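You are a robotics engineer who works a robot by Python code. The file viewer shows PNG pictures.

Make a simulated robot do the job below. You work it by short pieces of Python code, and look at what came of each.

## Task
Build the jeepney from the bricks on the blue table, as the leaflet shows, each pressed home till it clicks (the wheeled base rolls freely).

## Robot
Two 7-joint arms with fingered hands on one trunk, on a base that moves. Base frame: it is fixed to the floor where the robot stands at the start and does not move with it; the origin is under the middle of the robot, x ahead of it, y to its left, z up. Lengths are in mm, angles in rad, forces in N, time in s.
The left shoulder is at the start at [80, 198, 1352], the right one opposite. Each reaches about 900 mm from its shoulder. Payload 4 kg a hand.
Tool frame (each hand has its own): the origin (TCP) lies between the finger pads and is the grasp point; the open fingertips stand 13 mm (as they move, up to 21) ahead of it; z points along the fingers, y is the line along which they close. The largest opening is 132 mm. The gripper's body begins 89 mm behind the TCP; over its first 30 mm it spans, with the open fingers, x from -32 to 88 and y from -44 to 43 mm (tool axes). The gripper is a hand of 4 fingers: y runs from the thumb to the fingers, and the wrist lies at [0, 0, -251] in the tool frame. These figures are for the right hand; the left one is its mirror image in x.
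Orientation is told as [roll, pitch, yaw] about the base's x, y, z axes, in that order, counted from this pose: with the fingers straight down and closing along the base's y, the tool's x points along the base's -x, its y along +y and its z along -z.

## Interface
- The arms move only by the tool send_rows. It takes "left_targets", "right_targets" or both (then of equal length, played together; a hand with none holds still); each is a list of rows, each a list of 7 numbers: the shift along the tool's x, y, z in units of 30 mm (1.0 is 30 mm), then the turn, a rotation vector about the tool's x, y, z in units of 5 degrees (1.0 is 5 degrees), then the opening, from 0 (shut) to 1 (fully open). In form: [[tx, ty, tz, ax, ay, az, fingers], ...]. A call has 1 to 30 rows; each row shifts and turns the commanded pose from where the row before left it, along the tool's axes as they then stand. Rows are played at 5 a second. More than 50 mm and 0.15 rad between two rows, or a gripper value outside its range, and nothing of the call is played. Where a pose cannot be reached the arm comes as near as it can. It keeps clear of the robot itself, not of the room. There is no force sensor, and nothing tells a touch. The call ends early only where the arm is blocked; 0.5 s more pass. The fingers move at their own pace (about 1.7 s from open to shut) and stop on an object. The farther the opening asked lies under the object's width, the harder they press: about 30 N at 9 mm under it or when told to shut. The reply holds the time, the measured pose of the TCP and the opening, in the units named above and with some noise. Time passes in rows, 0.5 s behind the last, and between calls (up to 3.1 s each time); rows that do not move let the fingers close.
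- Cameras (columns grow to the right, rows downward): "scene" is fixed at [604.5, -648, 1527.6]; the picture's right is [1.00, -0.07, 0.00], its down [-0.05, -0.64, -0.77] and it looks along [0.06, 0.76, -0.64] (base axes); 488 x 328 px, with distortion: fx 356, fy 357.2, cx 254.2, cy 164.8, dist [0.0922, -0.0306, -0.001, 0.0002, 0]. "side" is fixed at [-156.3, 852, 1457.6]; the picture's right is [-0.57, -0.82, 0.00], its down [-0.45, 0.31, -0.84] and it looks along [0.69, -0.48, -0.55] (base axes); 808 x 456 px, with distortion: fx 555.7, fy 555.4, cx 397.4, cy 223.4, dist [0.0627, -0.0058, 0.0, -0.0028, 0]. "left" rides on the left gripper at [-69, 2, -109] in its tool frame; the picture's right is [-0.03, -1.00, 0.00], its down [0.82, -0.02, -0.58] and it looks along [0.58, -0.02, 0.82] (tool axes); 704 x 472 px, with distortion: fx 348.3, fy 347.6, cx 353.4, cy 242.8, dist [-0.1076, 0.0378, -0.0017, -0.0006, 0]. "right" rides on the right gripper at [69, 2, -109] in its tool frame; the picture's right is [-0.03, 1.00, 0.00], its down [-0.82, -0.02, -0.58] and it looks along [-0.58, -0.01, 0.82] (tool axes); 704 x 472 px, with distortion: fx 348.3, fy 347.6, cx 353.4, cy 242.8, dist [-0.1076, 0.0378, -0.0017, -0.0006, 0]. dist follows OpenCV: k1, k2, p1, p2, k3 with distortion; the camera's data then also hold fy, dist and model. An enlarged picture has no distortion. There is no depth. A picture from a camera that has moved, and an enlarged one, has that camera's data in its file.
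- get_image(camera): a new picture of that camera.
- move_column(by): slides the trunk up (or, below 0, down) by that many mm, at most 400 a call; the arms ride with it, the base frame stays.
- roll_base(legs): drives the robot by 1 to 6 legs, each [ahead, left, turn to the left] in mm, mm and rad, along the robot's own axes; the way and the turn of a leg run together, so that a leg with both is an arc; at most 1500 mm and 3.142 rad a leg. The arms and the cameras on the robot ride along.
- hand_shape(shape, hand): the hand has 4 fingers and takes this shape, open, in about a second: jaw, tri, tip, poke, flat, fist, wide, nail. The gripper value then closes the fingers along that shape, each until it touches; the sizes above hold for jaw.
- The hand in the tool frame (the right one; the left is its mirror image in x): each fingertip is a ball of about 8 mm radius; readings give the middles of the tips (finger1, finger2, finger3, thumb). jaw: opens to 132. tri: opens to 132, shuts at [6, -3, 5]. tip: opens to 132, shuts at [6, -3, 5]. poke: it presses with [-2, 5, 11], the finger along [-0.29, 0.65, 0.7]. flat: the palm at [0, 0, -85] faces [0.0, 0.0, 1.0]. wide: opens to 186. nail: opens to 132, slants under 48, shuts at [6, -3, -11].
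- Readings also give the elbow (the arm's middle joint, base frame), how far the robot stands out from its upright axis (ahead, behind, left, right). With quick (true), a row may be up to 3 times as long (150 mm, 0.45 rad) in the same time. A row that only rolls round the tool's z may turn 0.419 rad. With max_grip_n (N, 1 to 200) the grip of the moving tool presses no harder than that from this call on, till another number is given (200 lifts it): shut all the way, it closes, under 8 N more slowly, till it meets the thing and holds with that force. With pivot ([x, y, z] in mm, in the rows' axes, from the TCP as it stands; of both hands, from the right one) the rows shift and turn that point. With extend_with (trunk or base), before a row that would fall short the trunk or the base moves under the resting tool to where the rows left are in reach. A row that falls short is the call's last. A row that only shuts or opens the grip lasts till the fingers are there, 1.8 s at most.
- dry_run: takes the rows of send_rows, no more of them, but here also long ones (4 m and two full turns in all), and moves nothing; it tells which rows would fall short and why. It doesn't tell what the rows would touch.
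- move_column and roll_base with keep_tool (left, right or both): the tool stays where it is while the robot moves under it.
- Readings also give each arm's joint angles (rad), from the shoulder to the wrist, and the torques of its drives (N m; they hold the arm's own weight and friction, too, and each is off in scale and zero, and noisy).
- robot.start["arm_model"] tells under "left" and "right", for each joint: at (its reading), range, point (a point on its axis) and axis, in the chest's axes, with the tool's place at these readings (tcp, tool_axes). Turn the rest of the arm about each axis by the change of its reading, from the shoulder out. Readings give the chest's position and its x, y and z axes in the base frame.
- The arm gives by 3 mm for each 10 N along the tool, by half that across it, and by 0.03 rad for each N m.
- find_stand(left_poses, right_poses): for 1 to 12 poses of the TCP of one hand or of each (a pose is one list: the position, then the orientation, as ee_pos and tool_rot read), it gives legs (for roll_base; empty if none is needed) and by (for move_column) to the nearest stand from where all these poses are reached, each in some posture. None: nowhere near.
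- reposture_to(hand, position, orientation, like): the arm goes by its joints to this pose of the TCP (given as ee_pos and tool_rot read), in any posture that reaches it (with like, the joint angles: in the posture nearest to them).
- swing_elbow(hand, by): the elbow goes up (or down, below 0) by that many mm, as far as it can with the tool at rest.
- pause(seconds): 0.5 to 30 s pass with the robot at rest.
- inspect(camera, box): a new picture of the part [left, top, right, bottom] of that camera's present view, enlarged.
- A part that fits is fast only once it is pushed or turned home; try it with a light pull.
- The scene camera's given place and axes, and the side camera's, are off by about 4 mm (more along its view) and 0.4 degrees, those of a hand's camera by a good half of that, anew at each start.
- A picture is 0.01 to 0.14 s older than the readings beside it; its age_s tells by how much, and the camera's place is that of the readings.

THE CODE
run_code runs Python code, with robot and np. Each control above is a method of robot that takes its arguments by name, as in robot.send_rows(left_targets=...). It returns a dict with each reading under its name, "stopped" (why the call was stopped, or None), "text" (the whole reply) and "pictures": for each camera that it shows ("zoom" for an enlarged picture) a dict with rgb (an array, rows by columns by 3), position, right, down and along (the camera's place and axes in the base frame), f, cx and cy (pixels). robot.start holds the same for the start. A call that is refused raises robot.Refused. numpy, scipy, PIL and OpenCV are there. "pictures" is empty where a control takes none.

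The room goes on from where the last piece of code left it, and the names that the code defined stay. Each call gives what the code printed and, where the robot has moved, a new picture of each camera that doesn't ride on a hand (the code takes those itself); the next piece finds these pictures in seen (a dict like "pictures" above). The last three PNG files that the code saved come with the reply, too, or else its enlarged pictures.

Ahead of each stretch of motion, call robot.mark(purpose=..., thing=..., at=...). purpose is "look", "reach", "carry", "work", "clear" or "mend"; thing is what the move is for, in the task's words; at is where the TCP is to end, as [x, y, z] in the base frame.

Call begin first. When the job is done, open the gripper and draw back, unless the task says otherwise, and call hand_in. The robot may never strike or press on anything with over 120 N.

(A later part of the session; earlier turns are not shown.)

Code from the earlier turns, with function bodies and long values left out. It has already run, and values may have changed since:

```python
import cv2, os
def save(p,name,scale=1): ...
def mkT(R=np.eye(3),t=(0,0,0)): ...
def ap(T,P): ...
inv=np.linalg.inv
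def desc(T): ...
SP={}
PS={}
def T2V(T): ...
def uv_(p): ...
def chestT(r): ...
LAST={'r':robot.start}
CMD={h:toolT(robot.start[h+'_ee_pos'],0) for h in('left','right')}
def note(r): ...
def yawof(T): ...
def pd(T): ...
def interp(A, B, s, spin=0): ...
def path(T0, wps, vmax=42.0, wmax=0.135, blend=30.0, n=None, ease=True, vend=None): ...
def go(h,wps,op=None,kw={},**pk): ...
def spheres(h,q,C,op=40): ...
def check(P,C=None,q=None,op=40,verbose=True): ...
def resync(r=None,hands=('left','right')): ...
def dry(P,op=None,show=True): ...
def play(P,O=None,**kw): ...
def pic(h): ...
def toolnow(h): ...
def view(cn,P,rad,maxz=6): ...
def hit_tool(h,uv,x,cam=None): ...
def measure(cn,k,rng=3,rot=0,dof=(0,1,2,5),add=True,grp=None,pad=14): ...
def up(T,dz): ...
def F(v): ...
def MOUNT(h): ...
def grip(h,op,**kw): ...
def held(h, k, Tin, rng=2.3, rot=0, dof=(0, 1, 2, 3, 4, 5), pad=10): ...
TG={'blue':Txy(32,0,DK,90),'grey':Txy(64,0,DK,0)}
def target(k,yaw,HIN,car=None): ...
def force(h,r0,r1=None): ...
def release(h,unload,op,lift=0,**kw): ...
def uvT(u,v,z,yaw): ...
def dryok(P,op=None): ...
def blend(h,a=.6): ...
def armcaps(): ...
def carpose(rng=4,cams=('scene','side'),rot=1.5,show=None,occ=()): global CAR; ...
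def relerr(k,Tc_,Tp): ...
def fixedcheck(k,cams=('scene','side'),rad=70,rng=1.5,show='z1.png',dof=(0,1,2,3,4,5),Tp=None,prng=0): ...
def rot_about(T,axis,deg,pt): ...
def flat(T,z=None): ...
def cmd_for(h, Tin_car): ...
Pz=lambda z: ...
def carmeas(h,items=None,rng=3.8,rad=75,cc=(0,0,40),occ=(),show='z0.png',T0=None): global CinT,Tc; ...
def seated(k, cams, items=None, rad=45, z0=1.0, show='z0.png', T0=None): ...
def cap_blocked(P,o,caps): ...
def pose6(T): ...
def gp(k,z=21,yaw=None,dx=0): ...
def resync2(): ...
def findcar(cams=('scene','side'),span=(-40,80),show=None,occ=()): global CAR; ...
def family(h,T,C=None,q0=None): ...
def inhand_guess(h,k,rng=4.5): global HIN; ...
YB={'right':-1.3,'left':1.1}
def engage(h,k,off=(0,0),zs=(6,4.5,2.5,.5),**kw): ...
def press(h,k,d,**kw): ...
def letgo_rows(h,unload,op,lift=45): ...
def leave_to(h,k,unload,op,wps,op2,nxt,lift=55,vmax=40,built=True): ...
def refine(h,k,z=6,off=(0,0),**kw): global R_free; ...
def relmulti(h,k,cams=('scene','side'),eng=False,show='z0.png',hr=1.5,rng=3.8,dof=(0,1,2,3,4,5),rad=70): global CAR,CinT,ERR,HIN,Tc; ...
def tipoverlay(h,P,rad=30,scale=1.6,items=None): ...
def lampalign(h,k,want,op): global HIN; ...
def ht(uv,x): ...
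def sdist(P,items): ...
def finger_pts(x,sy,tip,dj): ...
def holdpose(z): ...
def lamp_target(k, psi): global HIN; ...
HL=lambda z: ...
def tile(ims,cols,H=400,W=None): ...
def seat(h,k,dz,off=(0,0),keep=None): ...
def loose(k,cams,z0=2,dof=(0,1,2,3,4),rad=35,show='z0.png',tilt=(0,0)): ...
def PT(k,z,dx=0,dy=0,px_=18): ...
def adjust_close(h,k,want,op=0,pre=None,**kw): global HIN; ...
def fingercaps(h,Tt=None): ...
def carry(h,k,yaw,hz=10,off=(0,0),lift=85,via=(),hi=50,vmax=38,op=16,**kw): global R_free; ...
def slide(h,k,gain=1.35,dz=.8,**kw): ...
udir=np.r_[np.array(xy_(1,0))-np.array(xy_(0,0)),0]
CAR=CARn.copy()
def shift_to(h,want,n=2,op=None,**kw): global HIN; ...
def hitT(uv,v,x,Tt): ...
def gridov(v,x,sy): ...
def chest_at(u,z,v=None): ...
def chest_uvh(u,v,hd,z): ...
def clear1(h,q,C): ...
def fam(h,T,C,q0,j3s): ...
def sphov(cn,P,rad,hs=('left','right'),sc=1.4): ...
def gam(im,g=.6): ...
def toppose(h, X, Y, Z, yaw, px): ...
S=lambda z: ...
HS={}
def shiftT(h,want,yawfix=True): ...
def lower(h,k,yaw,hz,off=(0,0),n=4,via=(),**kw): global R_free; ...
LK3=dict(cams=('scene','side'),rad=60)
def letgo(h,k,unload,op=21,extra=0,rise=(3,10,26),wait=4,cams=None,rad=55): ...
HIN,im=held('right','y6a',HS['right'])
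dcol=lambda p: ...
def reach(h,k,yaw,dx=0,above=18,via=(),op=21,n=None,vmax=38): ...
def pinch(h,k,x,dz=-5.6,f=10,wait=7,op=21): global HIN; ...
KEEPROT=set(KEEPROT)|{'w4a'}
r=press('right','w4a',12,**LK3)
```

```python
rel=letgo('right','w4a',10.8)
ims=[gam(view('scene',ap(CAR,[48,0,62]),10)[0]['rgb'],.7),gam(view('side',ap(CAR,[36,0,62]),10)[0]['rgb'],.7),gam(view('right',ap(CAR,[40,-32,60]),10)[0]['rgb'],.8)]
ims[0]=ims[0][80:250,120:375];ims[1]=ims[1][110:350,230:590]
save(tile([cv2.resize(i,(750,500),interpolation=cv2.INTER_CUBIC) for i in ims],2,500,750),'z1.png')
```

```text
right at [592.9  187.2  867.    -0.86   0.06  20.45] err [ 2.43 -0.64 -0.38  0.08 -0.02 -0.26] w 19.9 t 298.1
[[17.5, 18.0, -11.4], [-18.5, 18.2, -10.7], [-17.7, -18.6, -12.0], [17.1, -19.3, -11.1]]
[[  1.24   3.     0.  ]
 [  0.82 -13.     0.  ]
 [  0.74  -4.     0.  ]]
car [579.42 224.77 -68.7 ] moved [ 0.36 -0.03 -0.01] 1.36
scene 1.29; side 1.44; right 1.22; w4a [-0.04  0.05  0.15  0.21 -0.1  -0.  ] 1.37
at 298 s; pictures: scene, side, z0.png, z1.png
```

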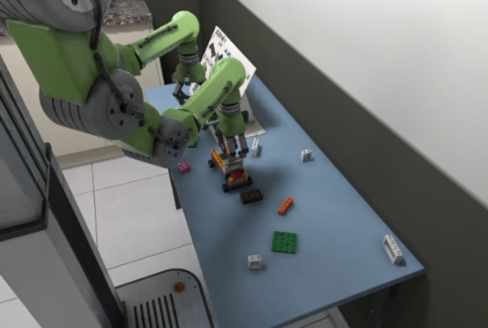

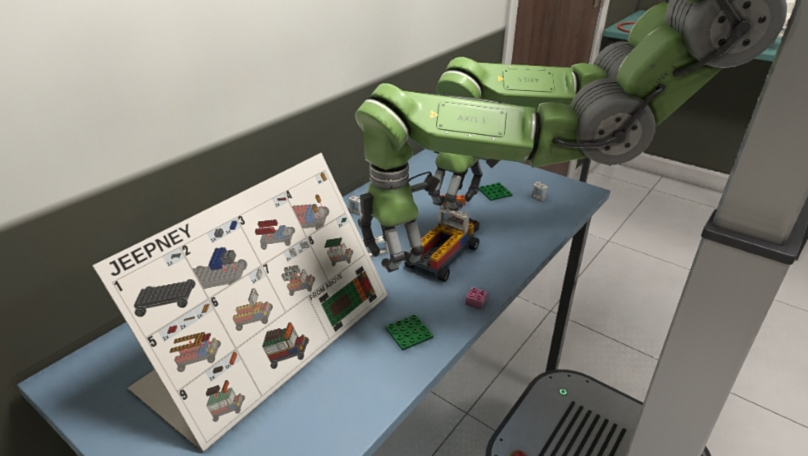

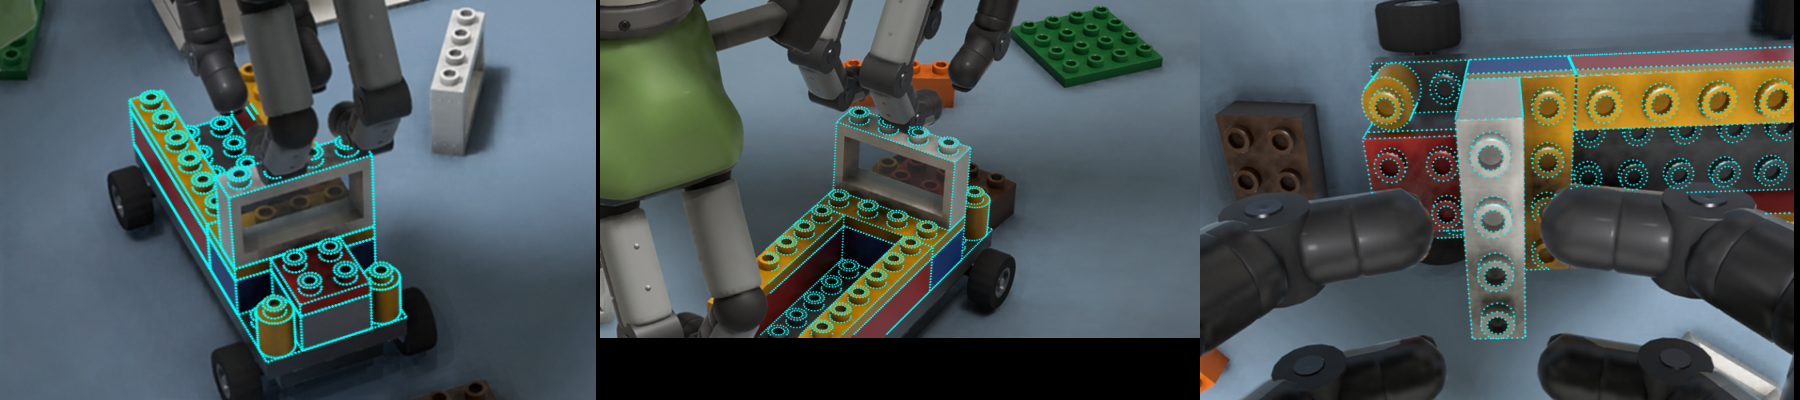

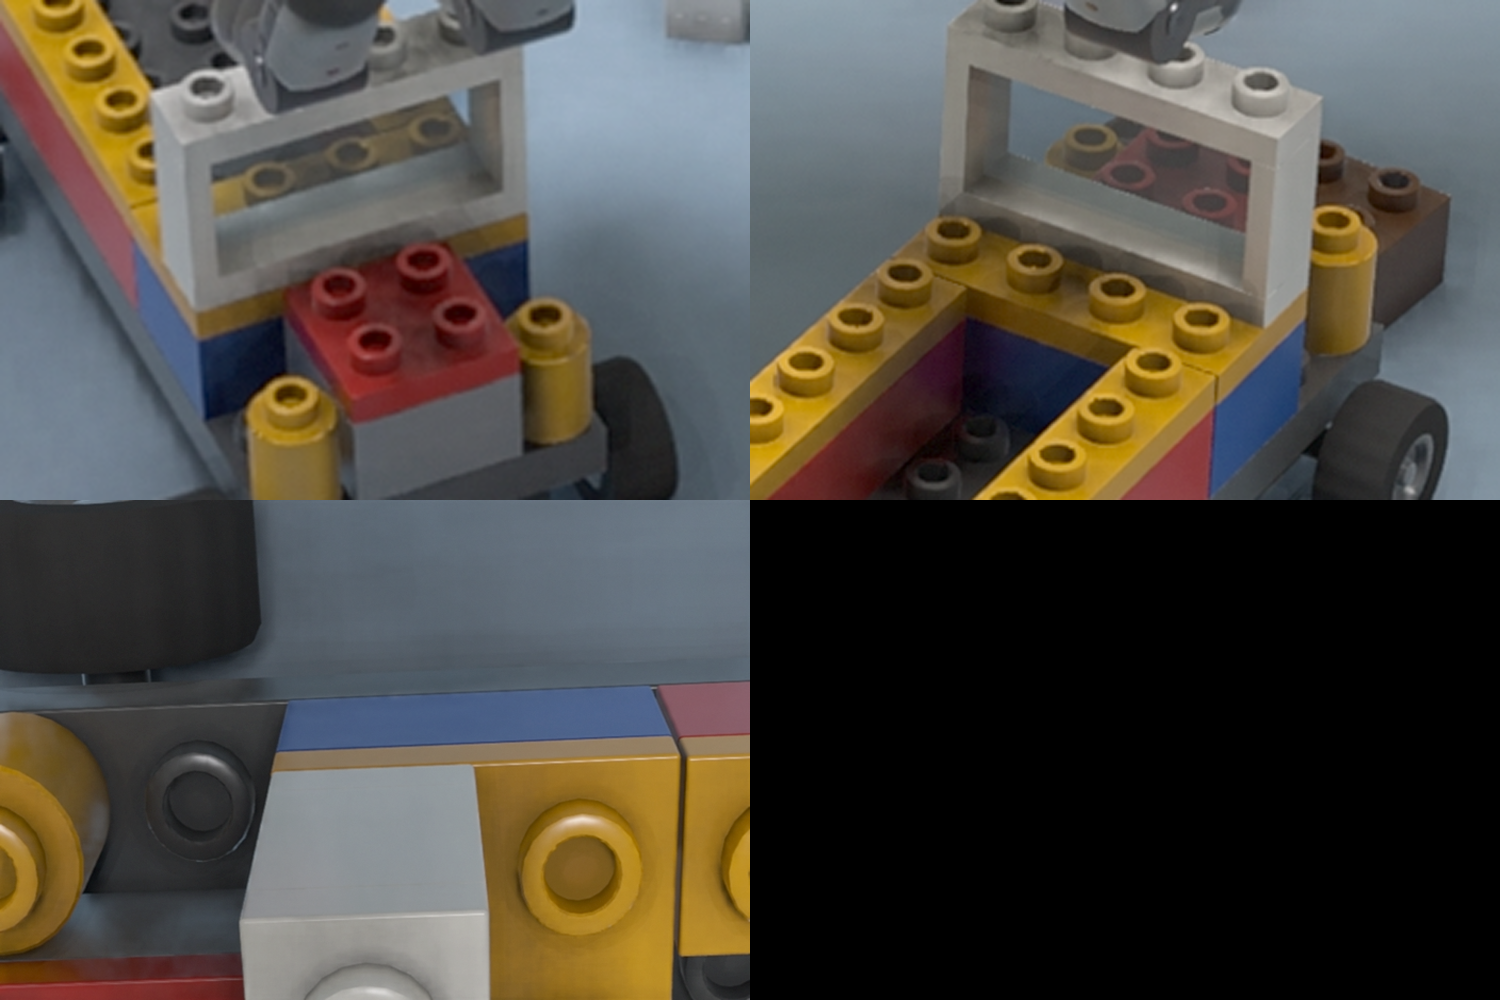

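```python
C=chestT(LAST['r']);u_,v_=uv_(C[:2,3]);du=-75-u_
aL=desc(PS['w2a'])[5]-180;aR=desc(PS['w4c'])[5]+180
GL=gp('w2a',32.8,aL,18.3);GR=gp('w4c',32.8,aR);print(uv_(GL[:2,3]),uv_(GR[:2,3]))
EL=mkT(t=-(du+6)*udir)@up(GL,70);ER=mkT(t=-(du+10)*udir)@up(GR,70)
PR=path(CMD['right'],[up(CMD['right'],18),ER],n=13)
PL_=[CMD['left']]*2+path(CMD['left'],[uvT(185,575,905,-115),uvT(270,485,885,-145),EL],n=11,blend=40)
P={'left':PL_,'right':PR};q=check(P,op=30)
print([(round(uv_(T[:2,3])[0]),round(uv_(T[:2,3])[1]),round(T[2,3])) for T in PL_])
C2=chest_at(-75,C[2,3]);q2=check({'left':[up(GL,70),up(GL,30),GL],'right':[up(GR,70),up(GR,30),GR]},C=C2,q=q,op=30)
print(dry(P))
```

```text
[462.47 447.5 ] [466.19  26.35]
{'leaf': 64.61, 'wall': 158.54, 'arms': 144.19, 'ik': 0.01, 'j7': 1.53} {'left': array([-0.18,  0.11,  0.64,  0.75,  0.56, -1.8 , -0.76]), 'right': array([ 0.24,  0.21,  0.41,  0.92,  2.55,  1.87, -0.59])}
[(137, 700, 900), (137, 700, 900), (144, 682, 900), (158, 645, 902), (172, 609, 903), (189, 575, 903), (209, 549, 899), (230, 528, 894), (250, 506, 890), (273, 485, 882), (301, 465, 867), (321, 453, 857), (330, 447, 852)]
{'leaf': 142.7, 'wall': 21.88, 'arms': 270.95, 'ik': 0.03, 'j7': 0.9} {'left': array([-0.18,  0.32,  0.36,  0.58,  0.43, -1.49, -0.9 ]), 'right': array([ 0.23,  0.44,  0.15,  0.68,  2.7 ,  1.51, -0.43])}
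DRY: every row is in reach
True
at 298 s; pictures: scene, side
```

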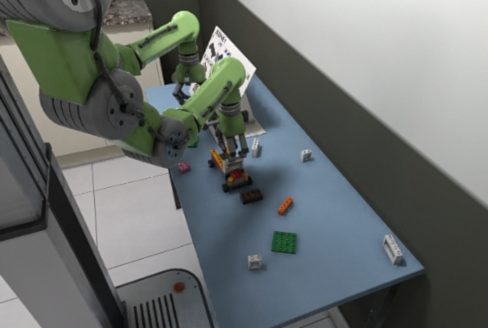

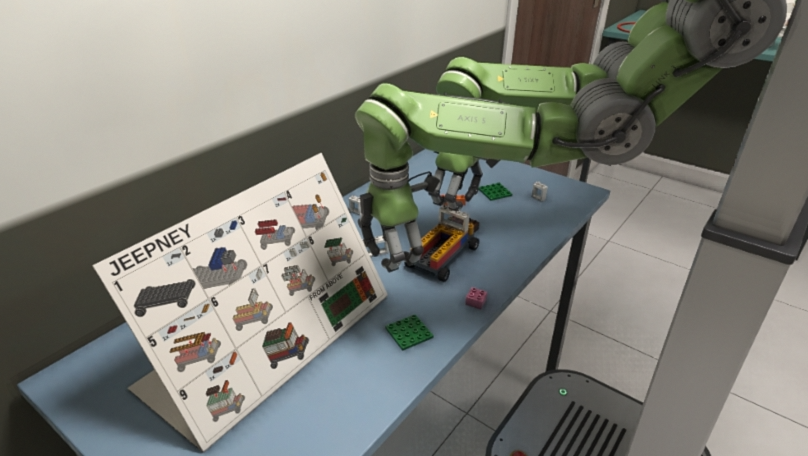

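```python
robot.mark(purpose='reach',thing='1x2 and 1x4 windows',at=F(GL[:3,3]))
play(P)
r=note(robot.roll_base(legs=[[du,0,0]]));print(r['stopped'],uv_(chestT(r)[:2,3]));resync2()
ims=[]
for h_,k in(('left','w2a'),('right','w4c')):
    T,im=measure(h_,k,add=False,rng=5,rot=2);PS[k]=T;ims.append(im);print(uv_(T[:2,3]),desc(T)[5],uv_(CMD[h_][:2,3]))
save(tile(ims,2,400,600),'z0.png')
```

```text
left at [ 733.1   250.    852.5    -0.52   -0.11 -158.77] err [ 1.58  2.01  0.9  -0.52 -0.11  0.05] w 20.9 t 301.8
right at [ 860.5  -154.2   850.4    -0.06   -0.11   93.91] err [ 1.22 -0.9  -1.2  -0.06 -0.11 -0.02] w 19.9 t 301.8
None [-70.13 333.2 ]
left w2a [ 0.56 -1.79  0.  ] [ 0.5  -1.82  0.27 -0.02] 1.73
[444.2  444.51] 21.18863506867241 [461.8  446.81]
right w4c [ 0.09  1.76 -0.07] [ 0.08  1.27  1.15 -0.08] 1.24
[466.81  28.  ] -86.13808618024082 [460.16  24.27]
at 304 s; pictures: scene, side, z0.png
```

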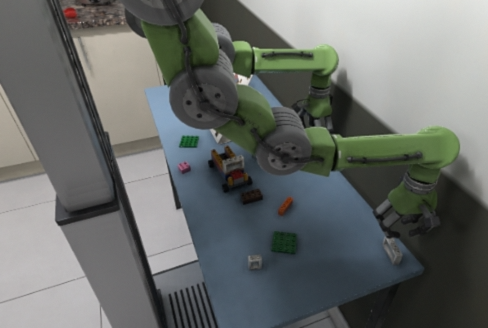

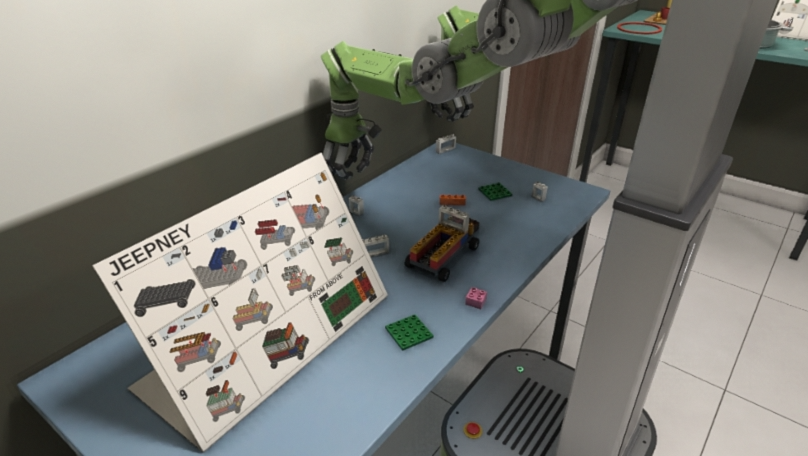

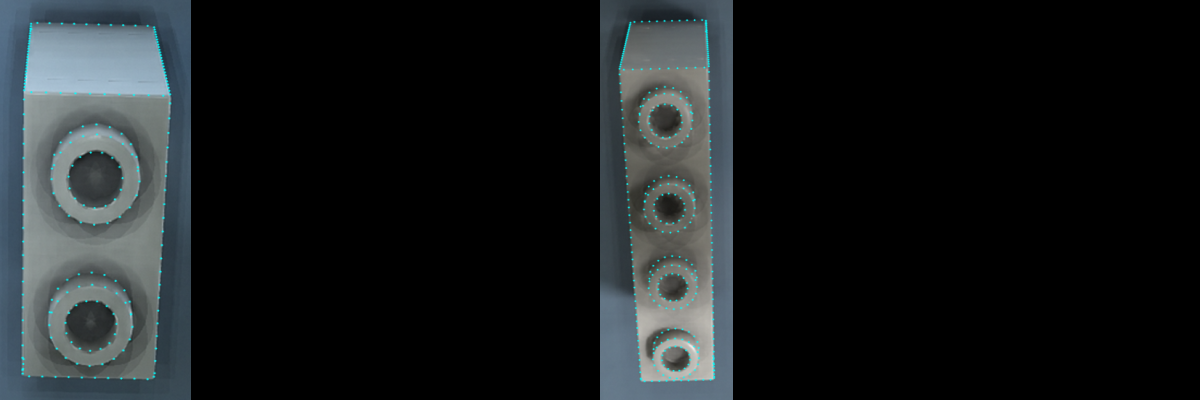

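```python
GL=gp('w2a',32.8+13,desc(PS['w2a'])[5]-180,18.3)@mkT(t=(0,-YB['left'],0));GR=mkT(t=-2.5*udir)@gp('w4c',32.8+13,desc(PS['w4c'])[5]+180)@mkT(t=(-.6,-YB['right'],0))
P={'left':path(CMD['left'],[GL],n=4),'right':path(CMD['right'],[GR],n=4)}
r=play(P,{'right':17.5});print(r['left_fingertips'],r['right_fingertips'])
ims=[]
for h_,k in(('left','w2a'),('right','w4c')):
    inhand_guess(h_,k);HS[h_]=HIN.copy();ims.append(tipoverlay(h_,ap(toolnow(h_),[0,0,5]),45,1,[(SP[k],toolnow(h_)@HIN)]))
save(tile(ims,2,480,720),'z0.png')
```

```text
left at [ 856.3   287.4   795.5    -0.29    0.17 -158.88] err [-2.01 -0.23  0.9  -0.29  0.17 -0.07] w 20.9 t 305.6
right at [ 983.7  -107.8   795.7    -0.06   -0.06   93.91] err [-2.38  2.38  1.1  -0.06 -0.06  0.05] w 17.0 t 305.6
[[-18.8, 17.6, -10.7], [18.4, 17.8, -11.1], [18.3, -19.4, -10.5], [-18.5, -18.4, -11.5]] [[18.5, 17.1, -11.1], [-17.6, 17.1, -11.1], [-18.3, -15.9, -9.8], [17.9, -16.8, -10.8]]
left w2a [-0.43  0.51  0.01] [-0.41  0.52 -0.04  0.01] 1.6
w2a in hand [-16.25   0.52  46.98] [-0.28 -0.11 -0.12] 1.7
right w4c [-0.93 -0.33 -0.01] [-0.93 -0.74  0.88 -0.07] 1.11
w4c in hand [ 1.37 -6.01 46.46] [-0.1   0.08 -0.  ] 1.22
at 306 s; pictures: scene, side, z0.png
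```

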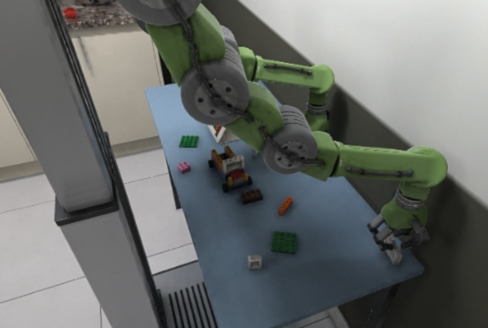

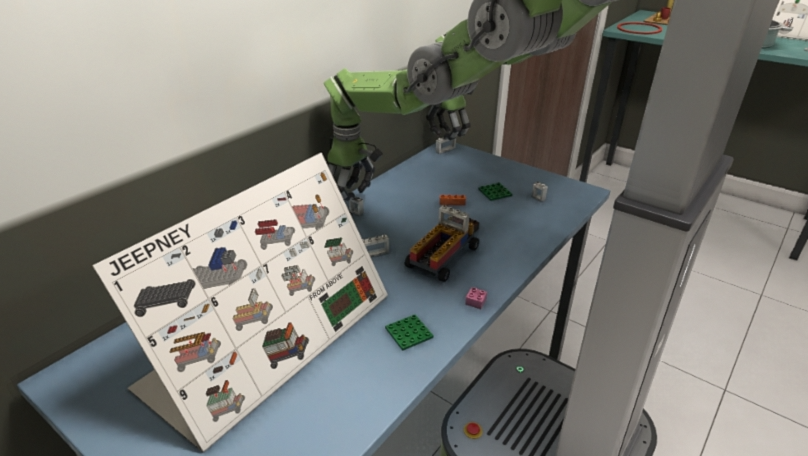

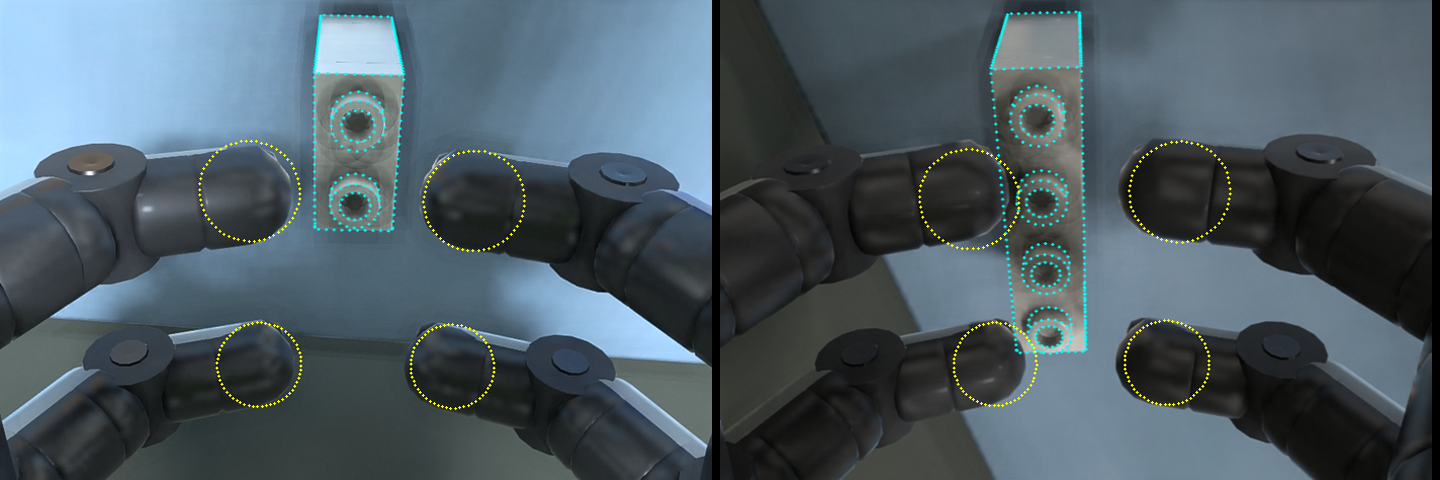

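```python
P={}
for h_,k,x,y in(('left','w2a',-18.3,0),('right','w4c',.6,-.6)):
    A=CMD[h_];G=shiftT(h_,(x,y,38.4-6.1));Gh=G.copy();Gh[2,3]=A[2,3]
    P[h_]=[up(interp(A,Gh,.7),-1),up(Gh,-4),up(G,5),up(G,1.5),G]
r=play(P);ims=[]
for h_,k in(('left','w2a'),('right','w4c')):
    HS[h_],im=held(h_,k,HS[h_],dof=(0,1,2,5));ims.append(im)
save(tile(ims,2,480,720),'z0.png');print(r['left_fingertips'],r['right_fingertips'])
```

```text
left at [ 858.4   289.3   782.2    -0.29    0.17 -158.88] err [-1.61  0.39  2.28 -0.29  0.17 -0.19] w 20.9 t 307.2
right at [ 989.6  -110.5   781.2    -0.06   -0.06   93.91] err [-0.63  0.17  0.76 -0.06 -0.06  0.05] w 17.0 t 307.2
w2a in hand [-19.01   1.03  31.48] [-0.28 -0.11 -0.12] 1.77
w4c in hand [-0.36 -1.09 32.35] [-0.1   0.08 -0.03] 1.25
[[-18.8, 17.6, -10.7], [18.4, 17.8, -11.1], [18.3, -19.4, -10.5], [-18.5, -18.4, -11.5]] [[18.5, 17.1, -11.1], [-17.6, 17.1, -11.1], [-18.3, -15.9, -9.8], [17.9, -16.8, -10.8]]
at 307 s; pictures: scene, side, z0.png
```

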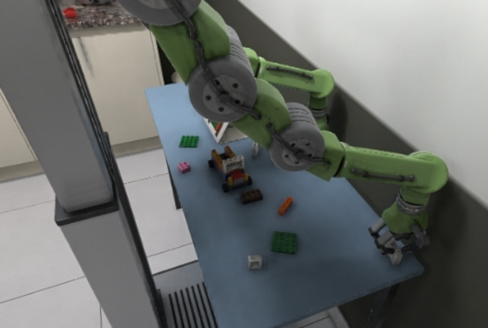

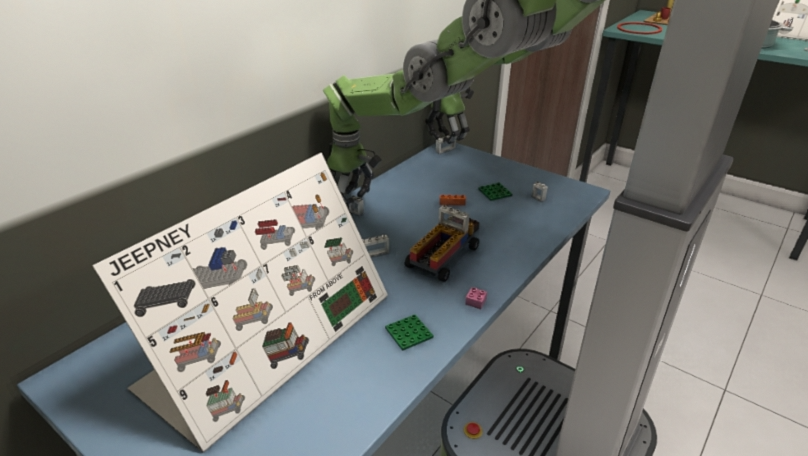

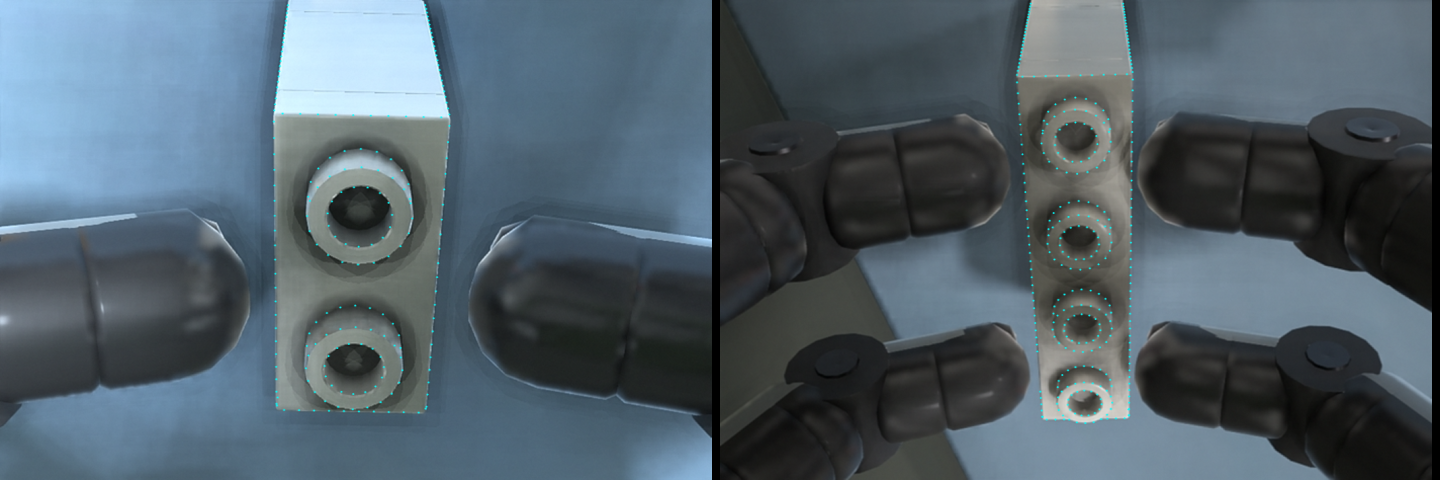

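```python
A={h_:CMD[h_] for h_ in('left','right')}
r=play({'left':[up(A['left'],.6)]*9,'right':[A['right']]*9},{'left':0,'right':0},max_grip_n=8);print(r['left_fingertips'],r['right_fingertips'])
robot.mark(purpose='carry',thing='1x2 and 1x4 windows',at=F((CAR@TG['w2a'])[:3,3]+[0,0,33]))
zs=(1.5,3.5,7,12)
r=play({h_:[mkT(t=-udir*max(0,z-3)*.5)@up(A[h_],z) for z in zs] for h_ in A});print(r['left_fingertips'],r['right_fingertips'])
ims=[]
for h_,k in(('left','w2a'),('right','w4c')):
    HS[h_],im=held(h_,k,HS[h_]);ims.append(im)
save(tile(ims,2,480,720),'z0.png')
```

```text
left at [ 858.4   289.1   781.5    -0.29    0.06 -158.88] err [-1.61  0.19  0.98 -0.29  0.06 -0.19] w 4.1 t 309.5
right at [ 990.2  -111.5   781.8    -0.06   -0.06   93.91] err [-0.03 -0.83  1.36 -0.06 -0.06  0.05] w 11.0 t 309.5
[[-17.9, 13.2, -11.4], [17.9, 5.9, -10.6], [17.9, -7.1, -10.5], [-19.3, -13.2, -10.9]] [[17.2, 12.9, -11.9], [-18.0, 13.1, -11.1], [-18.9, -14.3, -11.7], [17.9, -13.0, -12.0]]
left at [ 854.2   287.7   792.5    -0.29    0.17 -158.88] err [-1.53  0.16  0.58 -0.29  0.17 -0.19] w 2.8 t 310.9
right at [ 985.3  -113.2   792.9    -0.06   -0.06   93.91] err [-0.64 -1.16  0.46 -0.06 -0.06  0.05] w 10.9 t 310.9
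[[-17.9, 13.2, -11.4], [17.9, 5.9, -10.6], [17.9, -7.1, -10.5], [-18.4, -12.7, -10.1]] [[17.2, 12.9, -11.9], [-18.0, 13.1, -11.1], [-18.9, -14.3, -11.7], [17.9, -13.5, -10.2]]
w2a in hand [-19.69   3.    34.11] [-4.09 -0.95 -0.38] 1.65
w4c in hand [-0.61 -1.54 33.5 ] [ 0.28 -0.28 -0.21] 1.29
at 311 s; pictures: scene, side, z0.png
```

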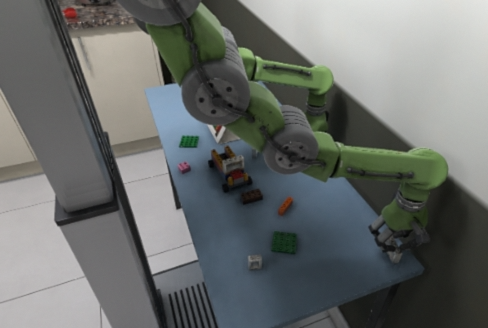

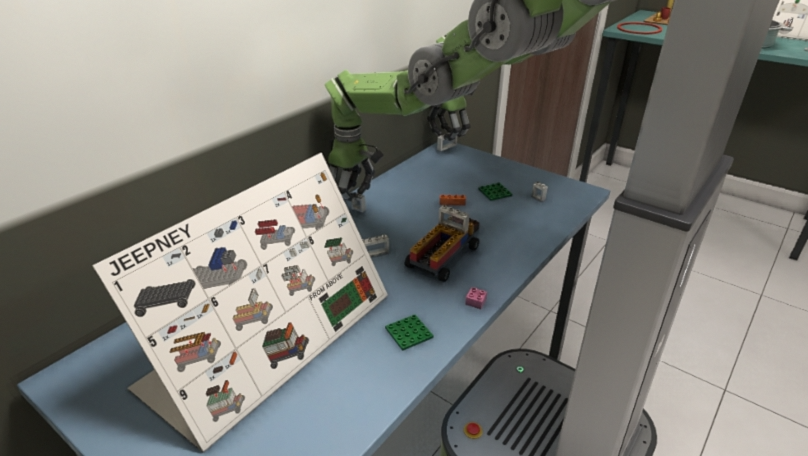

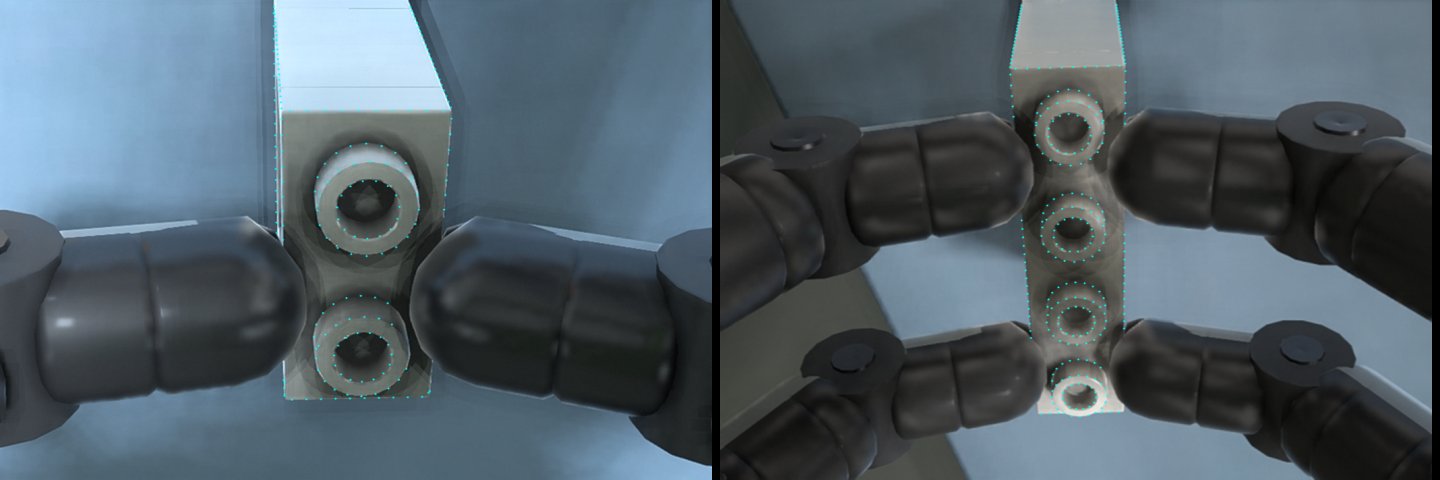

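```python
C=chestT(LAST['r']);u_,v_=uv_(C[:2,3]);du,dv=-252-u_,390-v_;vdir=np.cross([0,0,1.],udir);sh=du*udir+dv*vdir
GLt=target('w2a',-69,HS['left']);print(pd(GLt),uv_(GLt[:2,3]))
EL=mkT(t=-sh)@up(GLt,52);ER=mkT(t=-sh)@uvT(235,285,868,105)
P={'left':path(CMD['left'],[mkT(t=-25*udir)@up(CMD['left'],45),EL],n=14),'right':path(CMD['right'],[mkT(t=-20*udir)@up(CMD['right'],45),ER],n=14)}
q=check(P,op=30);print(max(np.linalg.norm(T2V(inv(a)@b)[3:]) for a,b in zip([CMD['left']]+P['left'][:-1],P['left'])))
C2=chest_at(-252,C[2,3],390);q2=check({'left':[up(GLt,52),GLt],'right':[uvT(235,285,868,105)]*2},C=C2,q=q,op=30)
GRt=target('w4c',110,HS['right']);q3=check({'right':[up(GRt,50),GRt,up(GRt,-12)]},C=C2,q={'left':q2['left'],'right':q2['right']},op=30)
print([round(uv_(T[:2,3])[0]) for T in P['left']],[round(yawof(T)) for T in P['left']])
```

```text
[594.44 251.17 841.02  -4.1    0.94 -69.11] [199.93 492.2 ]
{'leaf': 147.37, 'wall': 29.6, 'arms': 66.78, 'ik': 0.02, 'j7': 0.97} {'left': array([-0.24, -0.3 ,  1.12,  0.75,  0.68, -2.01,  0.97]), 'right': array([-0.23, -0.  ,  0.51,  1.14,  2.47,  2.02, -0.4 ])}
7.678017930669464
{'leaf': 125.27, 'wall': 253.04, 'arms': 65.8, 'ik': 0.03, 'j7': 0.97} {'left': array([-0.24, -0.21,  0.95,  0.71,  0.59, -1.84,  0.88]), 'right': array([-0.23, -0.  ,  0.51,  1.14,  2.47,  2.02, -0.4 ])}
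{'leaf': 96.66, 'wall': 289.67, 'arms': -72.08, 'ik': 0.0, 'j7': 0.15} {'right': array([-0.73,  0.45,  0.19,  0.77,  2.62,  1.7 ,  0.15])}
[450, 435, 428, 422, 417, 413, 408, 403, 399, 394, 389, 385, 382, 380] [-159, -153, -145, -138, -130, -122, -115, -107, -99, -92, -84, -76, -71, -69]
at 311 s; pictures: none, as the robot has not moved
```

```python
if dry(P):
    play(P)
    r=note(robot.roll_base(legs=[[du,dv,0]]));print(r['stopped'],uv_(chestT(r)[:2,3]));resync2()
    ims=[]
    for h_,k in(('right','w4c'),('left','w2a')):
        HS[h_],im=held(h_,k,HS[h_]);ims.append(im)
    HIN=HS['left'].copy();LK3=dict(cams=('scene','side'),rad=60)
    lower('left','w2a',-69,10.5,n=4,**LK3)
```

```text
DRY: every row is in reach
left at [781.7  251.4  893.8   -4.13   0.92 -69.21] err [-1.77 -0.24  0.78 -0.03 -0.02 -0.1 ] w 2.9 t 314.8
right at [879.3   64.4  868.1   -0.23   0.06 105.14] err [-0.58 -0.53  0.1  -0.23  0.06  0.14] w 10.5 t 314.8
None [-254.37  390.73]
w4c in hand [-1.75 -1.72 34.31] [ 0.41 -1.4  -0.38] 1.43
w2a in hand [-21.38   3.27  33.58] [-4.35 -3.01 -0.6 ] 1.82
{'leaf': 128.09, 'wall': 268.44, 'arms': 62.03, 'ik': 0.0, 'j7': 0.96} {'left': array([-0.26, -0.21,  1.  ,  0.68,  0.58, -1.89,  0.92])}
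left at [594.9  253.6  849.    -4.18   2.98 -69.33] err [ 0.67  2.01 -2.76  0.18 -0.01  0.08] w 2.9 t 318.2
hand only [ 0.4   0.65  8.61  0.1  -0.2   0.17] 
all cams  [ 0.04  0.61  8.19  0.14 -0.01  0.15] 1.53 car scores 1.47 1.38 1.32 HIN [-21.38   3.39  33.83] car [579.42 224.86 -68.68]
at 318 s; pictures: scene, side, z0.png
```

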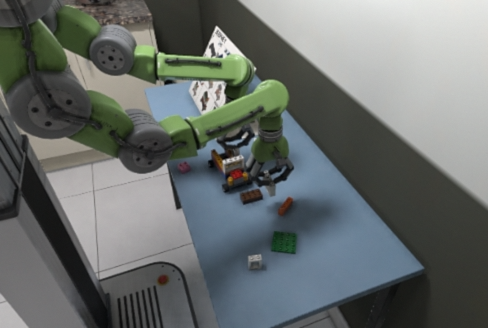

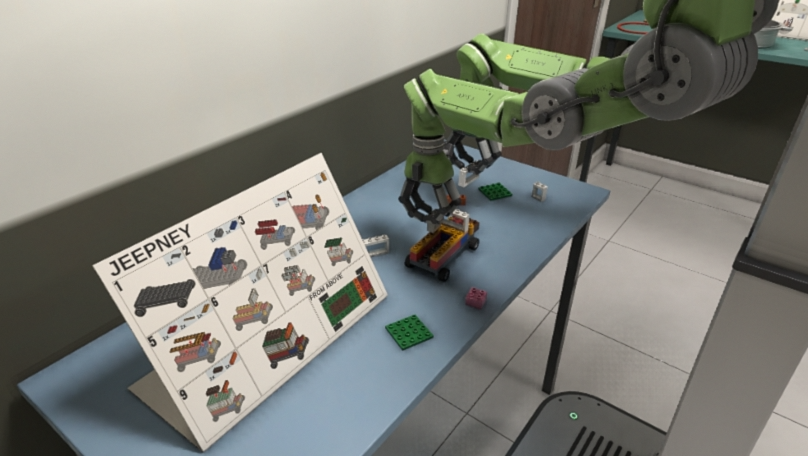

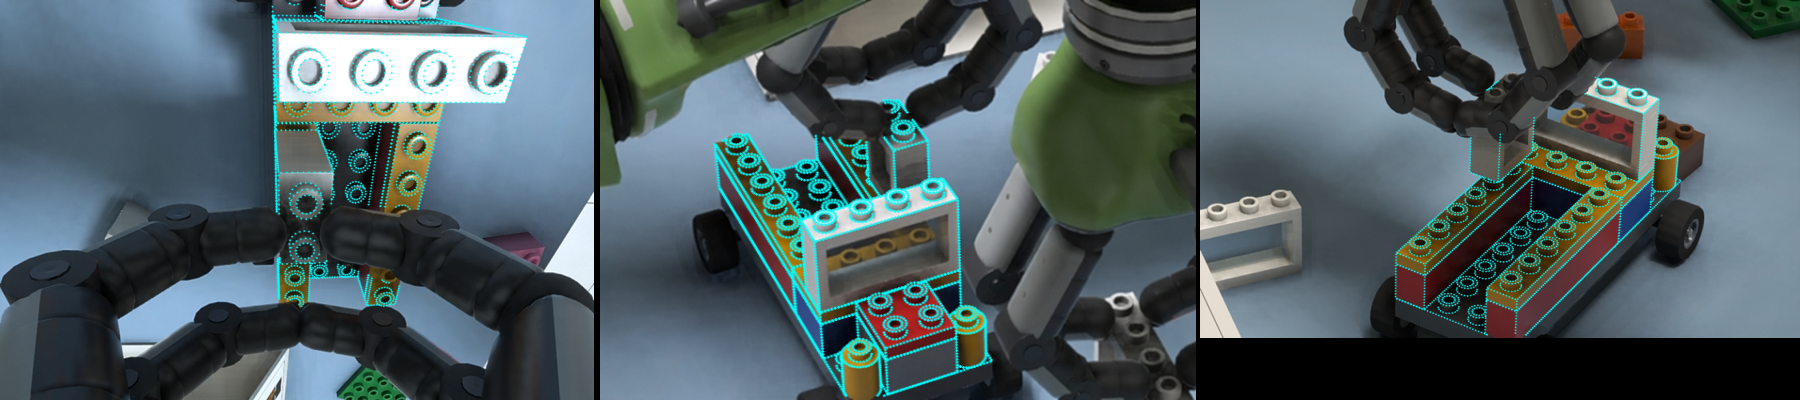

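```python
KEEPROT=set(KEEPROT)|{'w2a'}
r=engage('left','w2a',off=(0,.1),zs=(6.2,5,3.4,1.8),**LK3);HS['left']=HIN.copy()
HS['right'],im=held('right','w4c',HS['right']);print(r['left_fingertips'],r['right_fingertips'])
```

```text
left at [594.   253.6  843.8   -4.18   2.98 -69.33] err [ 0.24  2.17 -1.57  0.18 -0.01  0.08] w 2.8 t 319.3
hand only [ 0.69  0.31  3.84  1.08 -1.05  0.07] 
all cams  [ 0.08  0.22  3.18  1.19 -0.76  0.22] 1.47 car scores 1.48 1.37 1.32 HIN [-21.85   3.95  33.59] car [579.56 224.52 -68.73]
F [ 5.36  1.35 -9.31]
w4c in hand [-1.63 -1.76 34.18] [ 0.46 -1.32 -0.33] 1.45
[[-17.9, 13.2, -11.4], [18.0, 5.8, -10.4], [17.9, -6.1, -10.0], [-18.4, -12.7, -10.1]] [[17.2, 12.9, -11.9], [-18.0, 13.1, -11.1], [-18.9, -14.3, -11.7], [17.9, -13.5, -10.2]]
at 319 s; pictures: scene, side, z0.png
```

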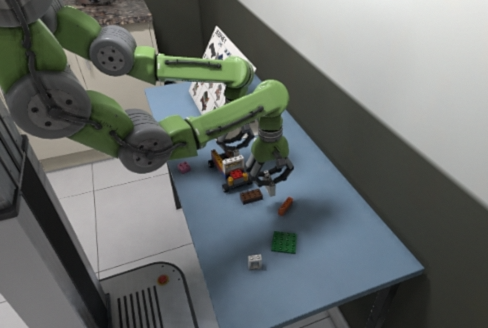

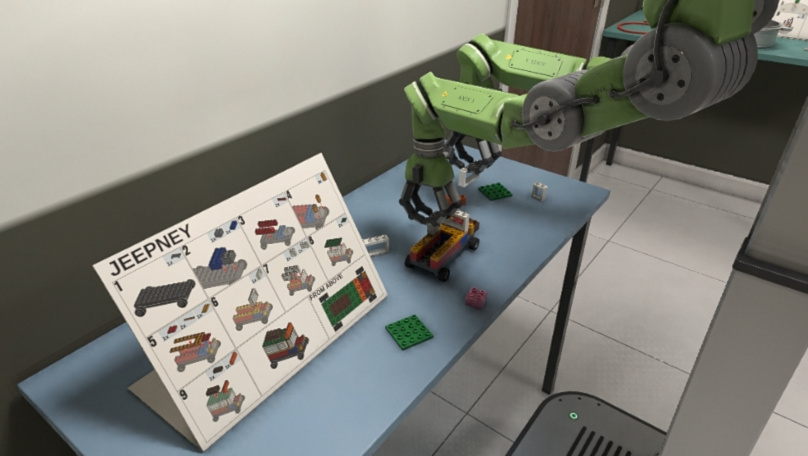

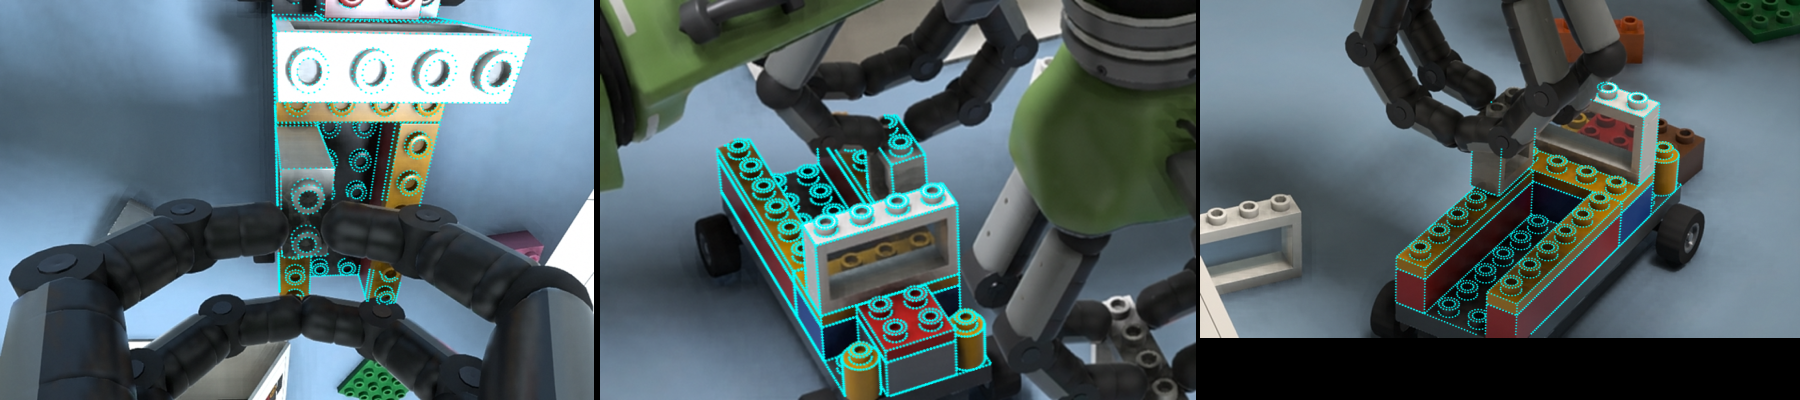

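```python
r=press('left','w2a',9,**LK3)
```

```text
left at [594.8  252.3  839.6   -4.18   2.52 -69.39] err [ 1.04  0.87  3.23  0.18 -0.46  0.03] w 3.6 t 320.4
hand only [ 1.72  0.95  0.45  0.3  -0.36  0.23] 
all cams  [ 1.53  0.95 -0.12  0.41 -0.63  0.13] 1.37 car scores 1.42 1.39 1.31 HIN [-21.21   3.25  32.39] car [579.96 223.75 -68.7 ]
F [  8.26   2.74 -19.16] [[-17.9, 13.2, -11.4], [18.9, 4.2, -10.0], [17.9, -6.1, -10.0], [-18.6, -12.7, -10.7]]
at 322 s; pictures: scene, side, z0.png
```

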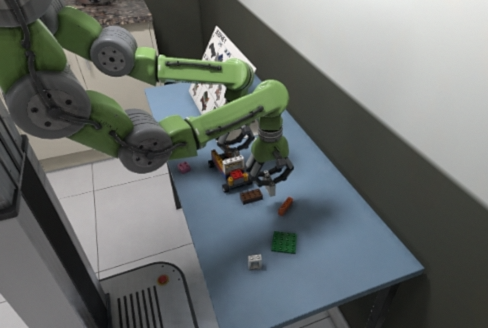

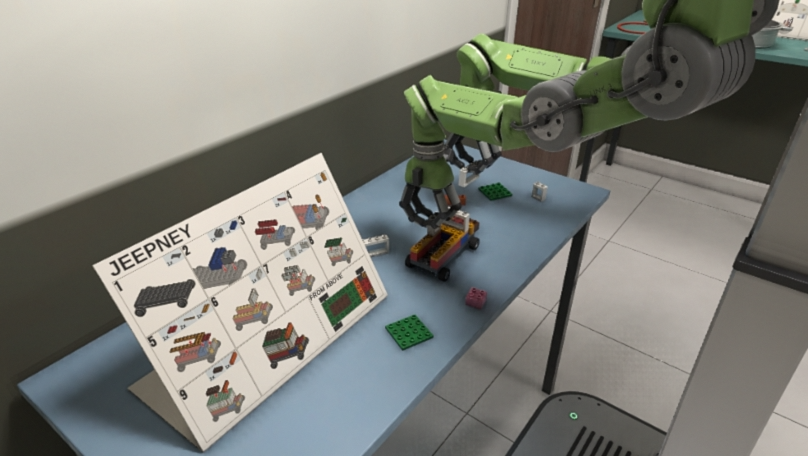

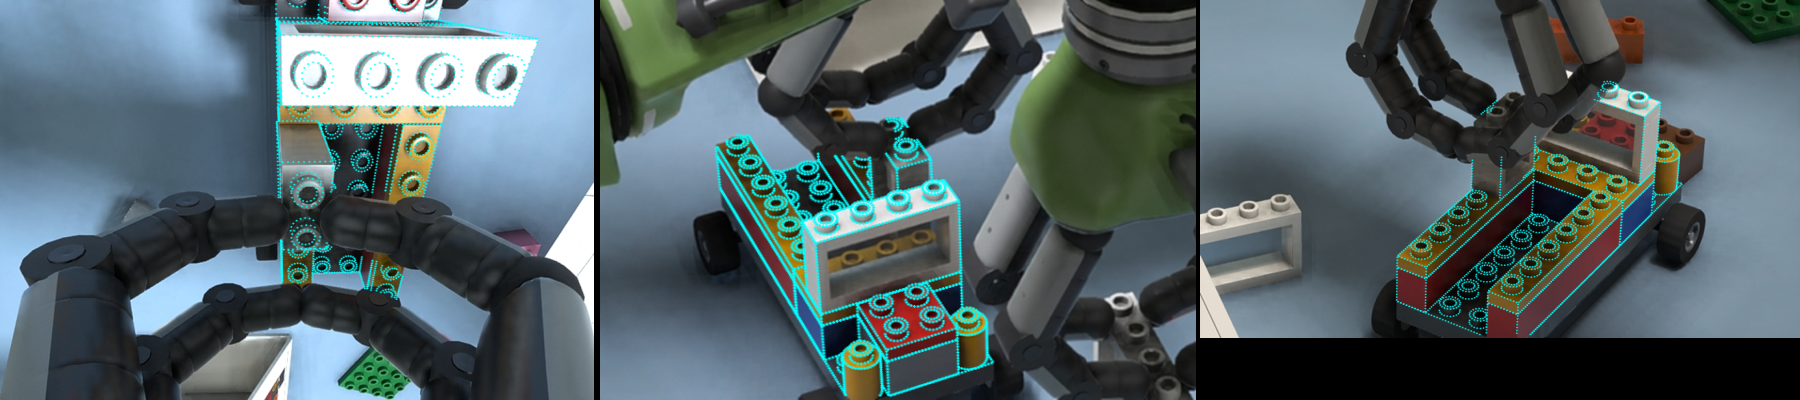

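```python
carpose(rng=2);rel=loose('w2a',('scene','side'),z0=.3,rad=45,show=None);rel=loose('w2a',('scene','side','left'),z0=.3,rad=55)
save(tile([gam(view('left',ap(CAR,[16,24,62]),14)[0]['rgb'],1.2),cv2.resize(gam(view('side',ap(CAR,[0,20,66]),10)[0]['rgb'],.7)[110:350,230:590],(750,500),interpolation=cv2.INTER_CUBIC)],2,500,750),'z1.png')
```

```text
car [579.9  223.72 -68.71] moved [-0.   -0.06 -0.01] 1.3
scene 1.4; side 1.32; w2a [ 0.05  0.2  -0.17  0.19  0.07 -0.  ] 1.31
scene 1.39; side 1.32; left 1.37; w2a [ 0.44  0.39 -0.23  0.45 -0.56 -0.  ] 1.42
at 322 s; pictures: z0.png, z1.png
```

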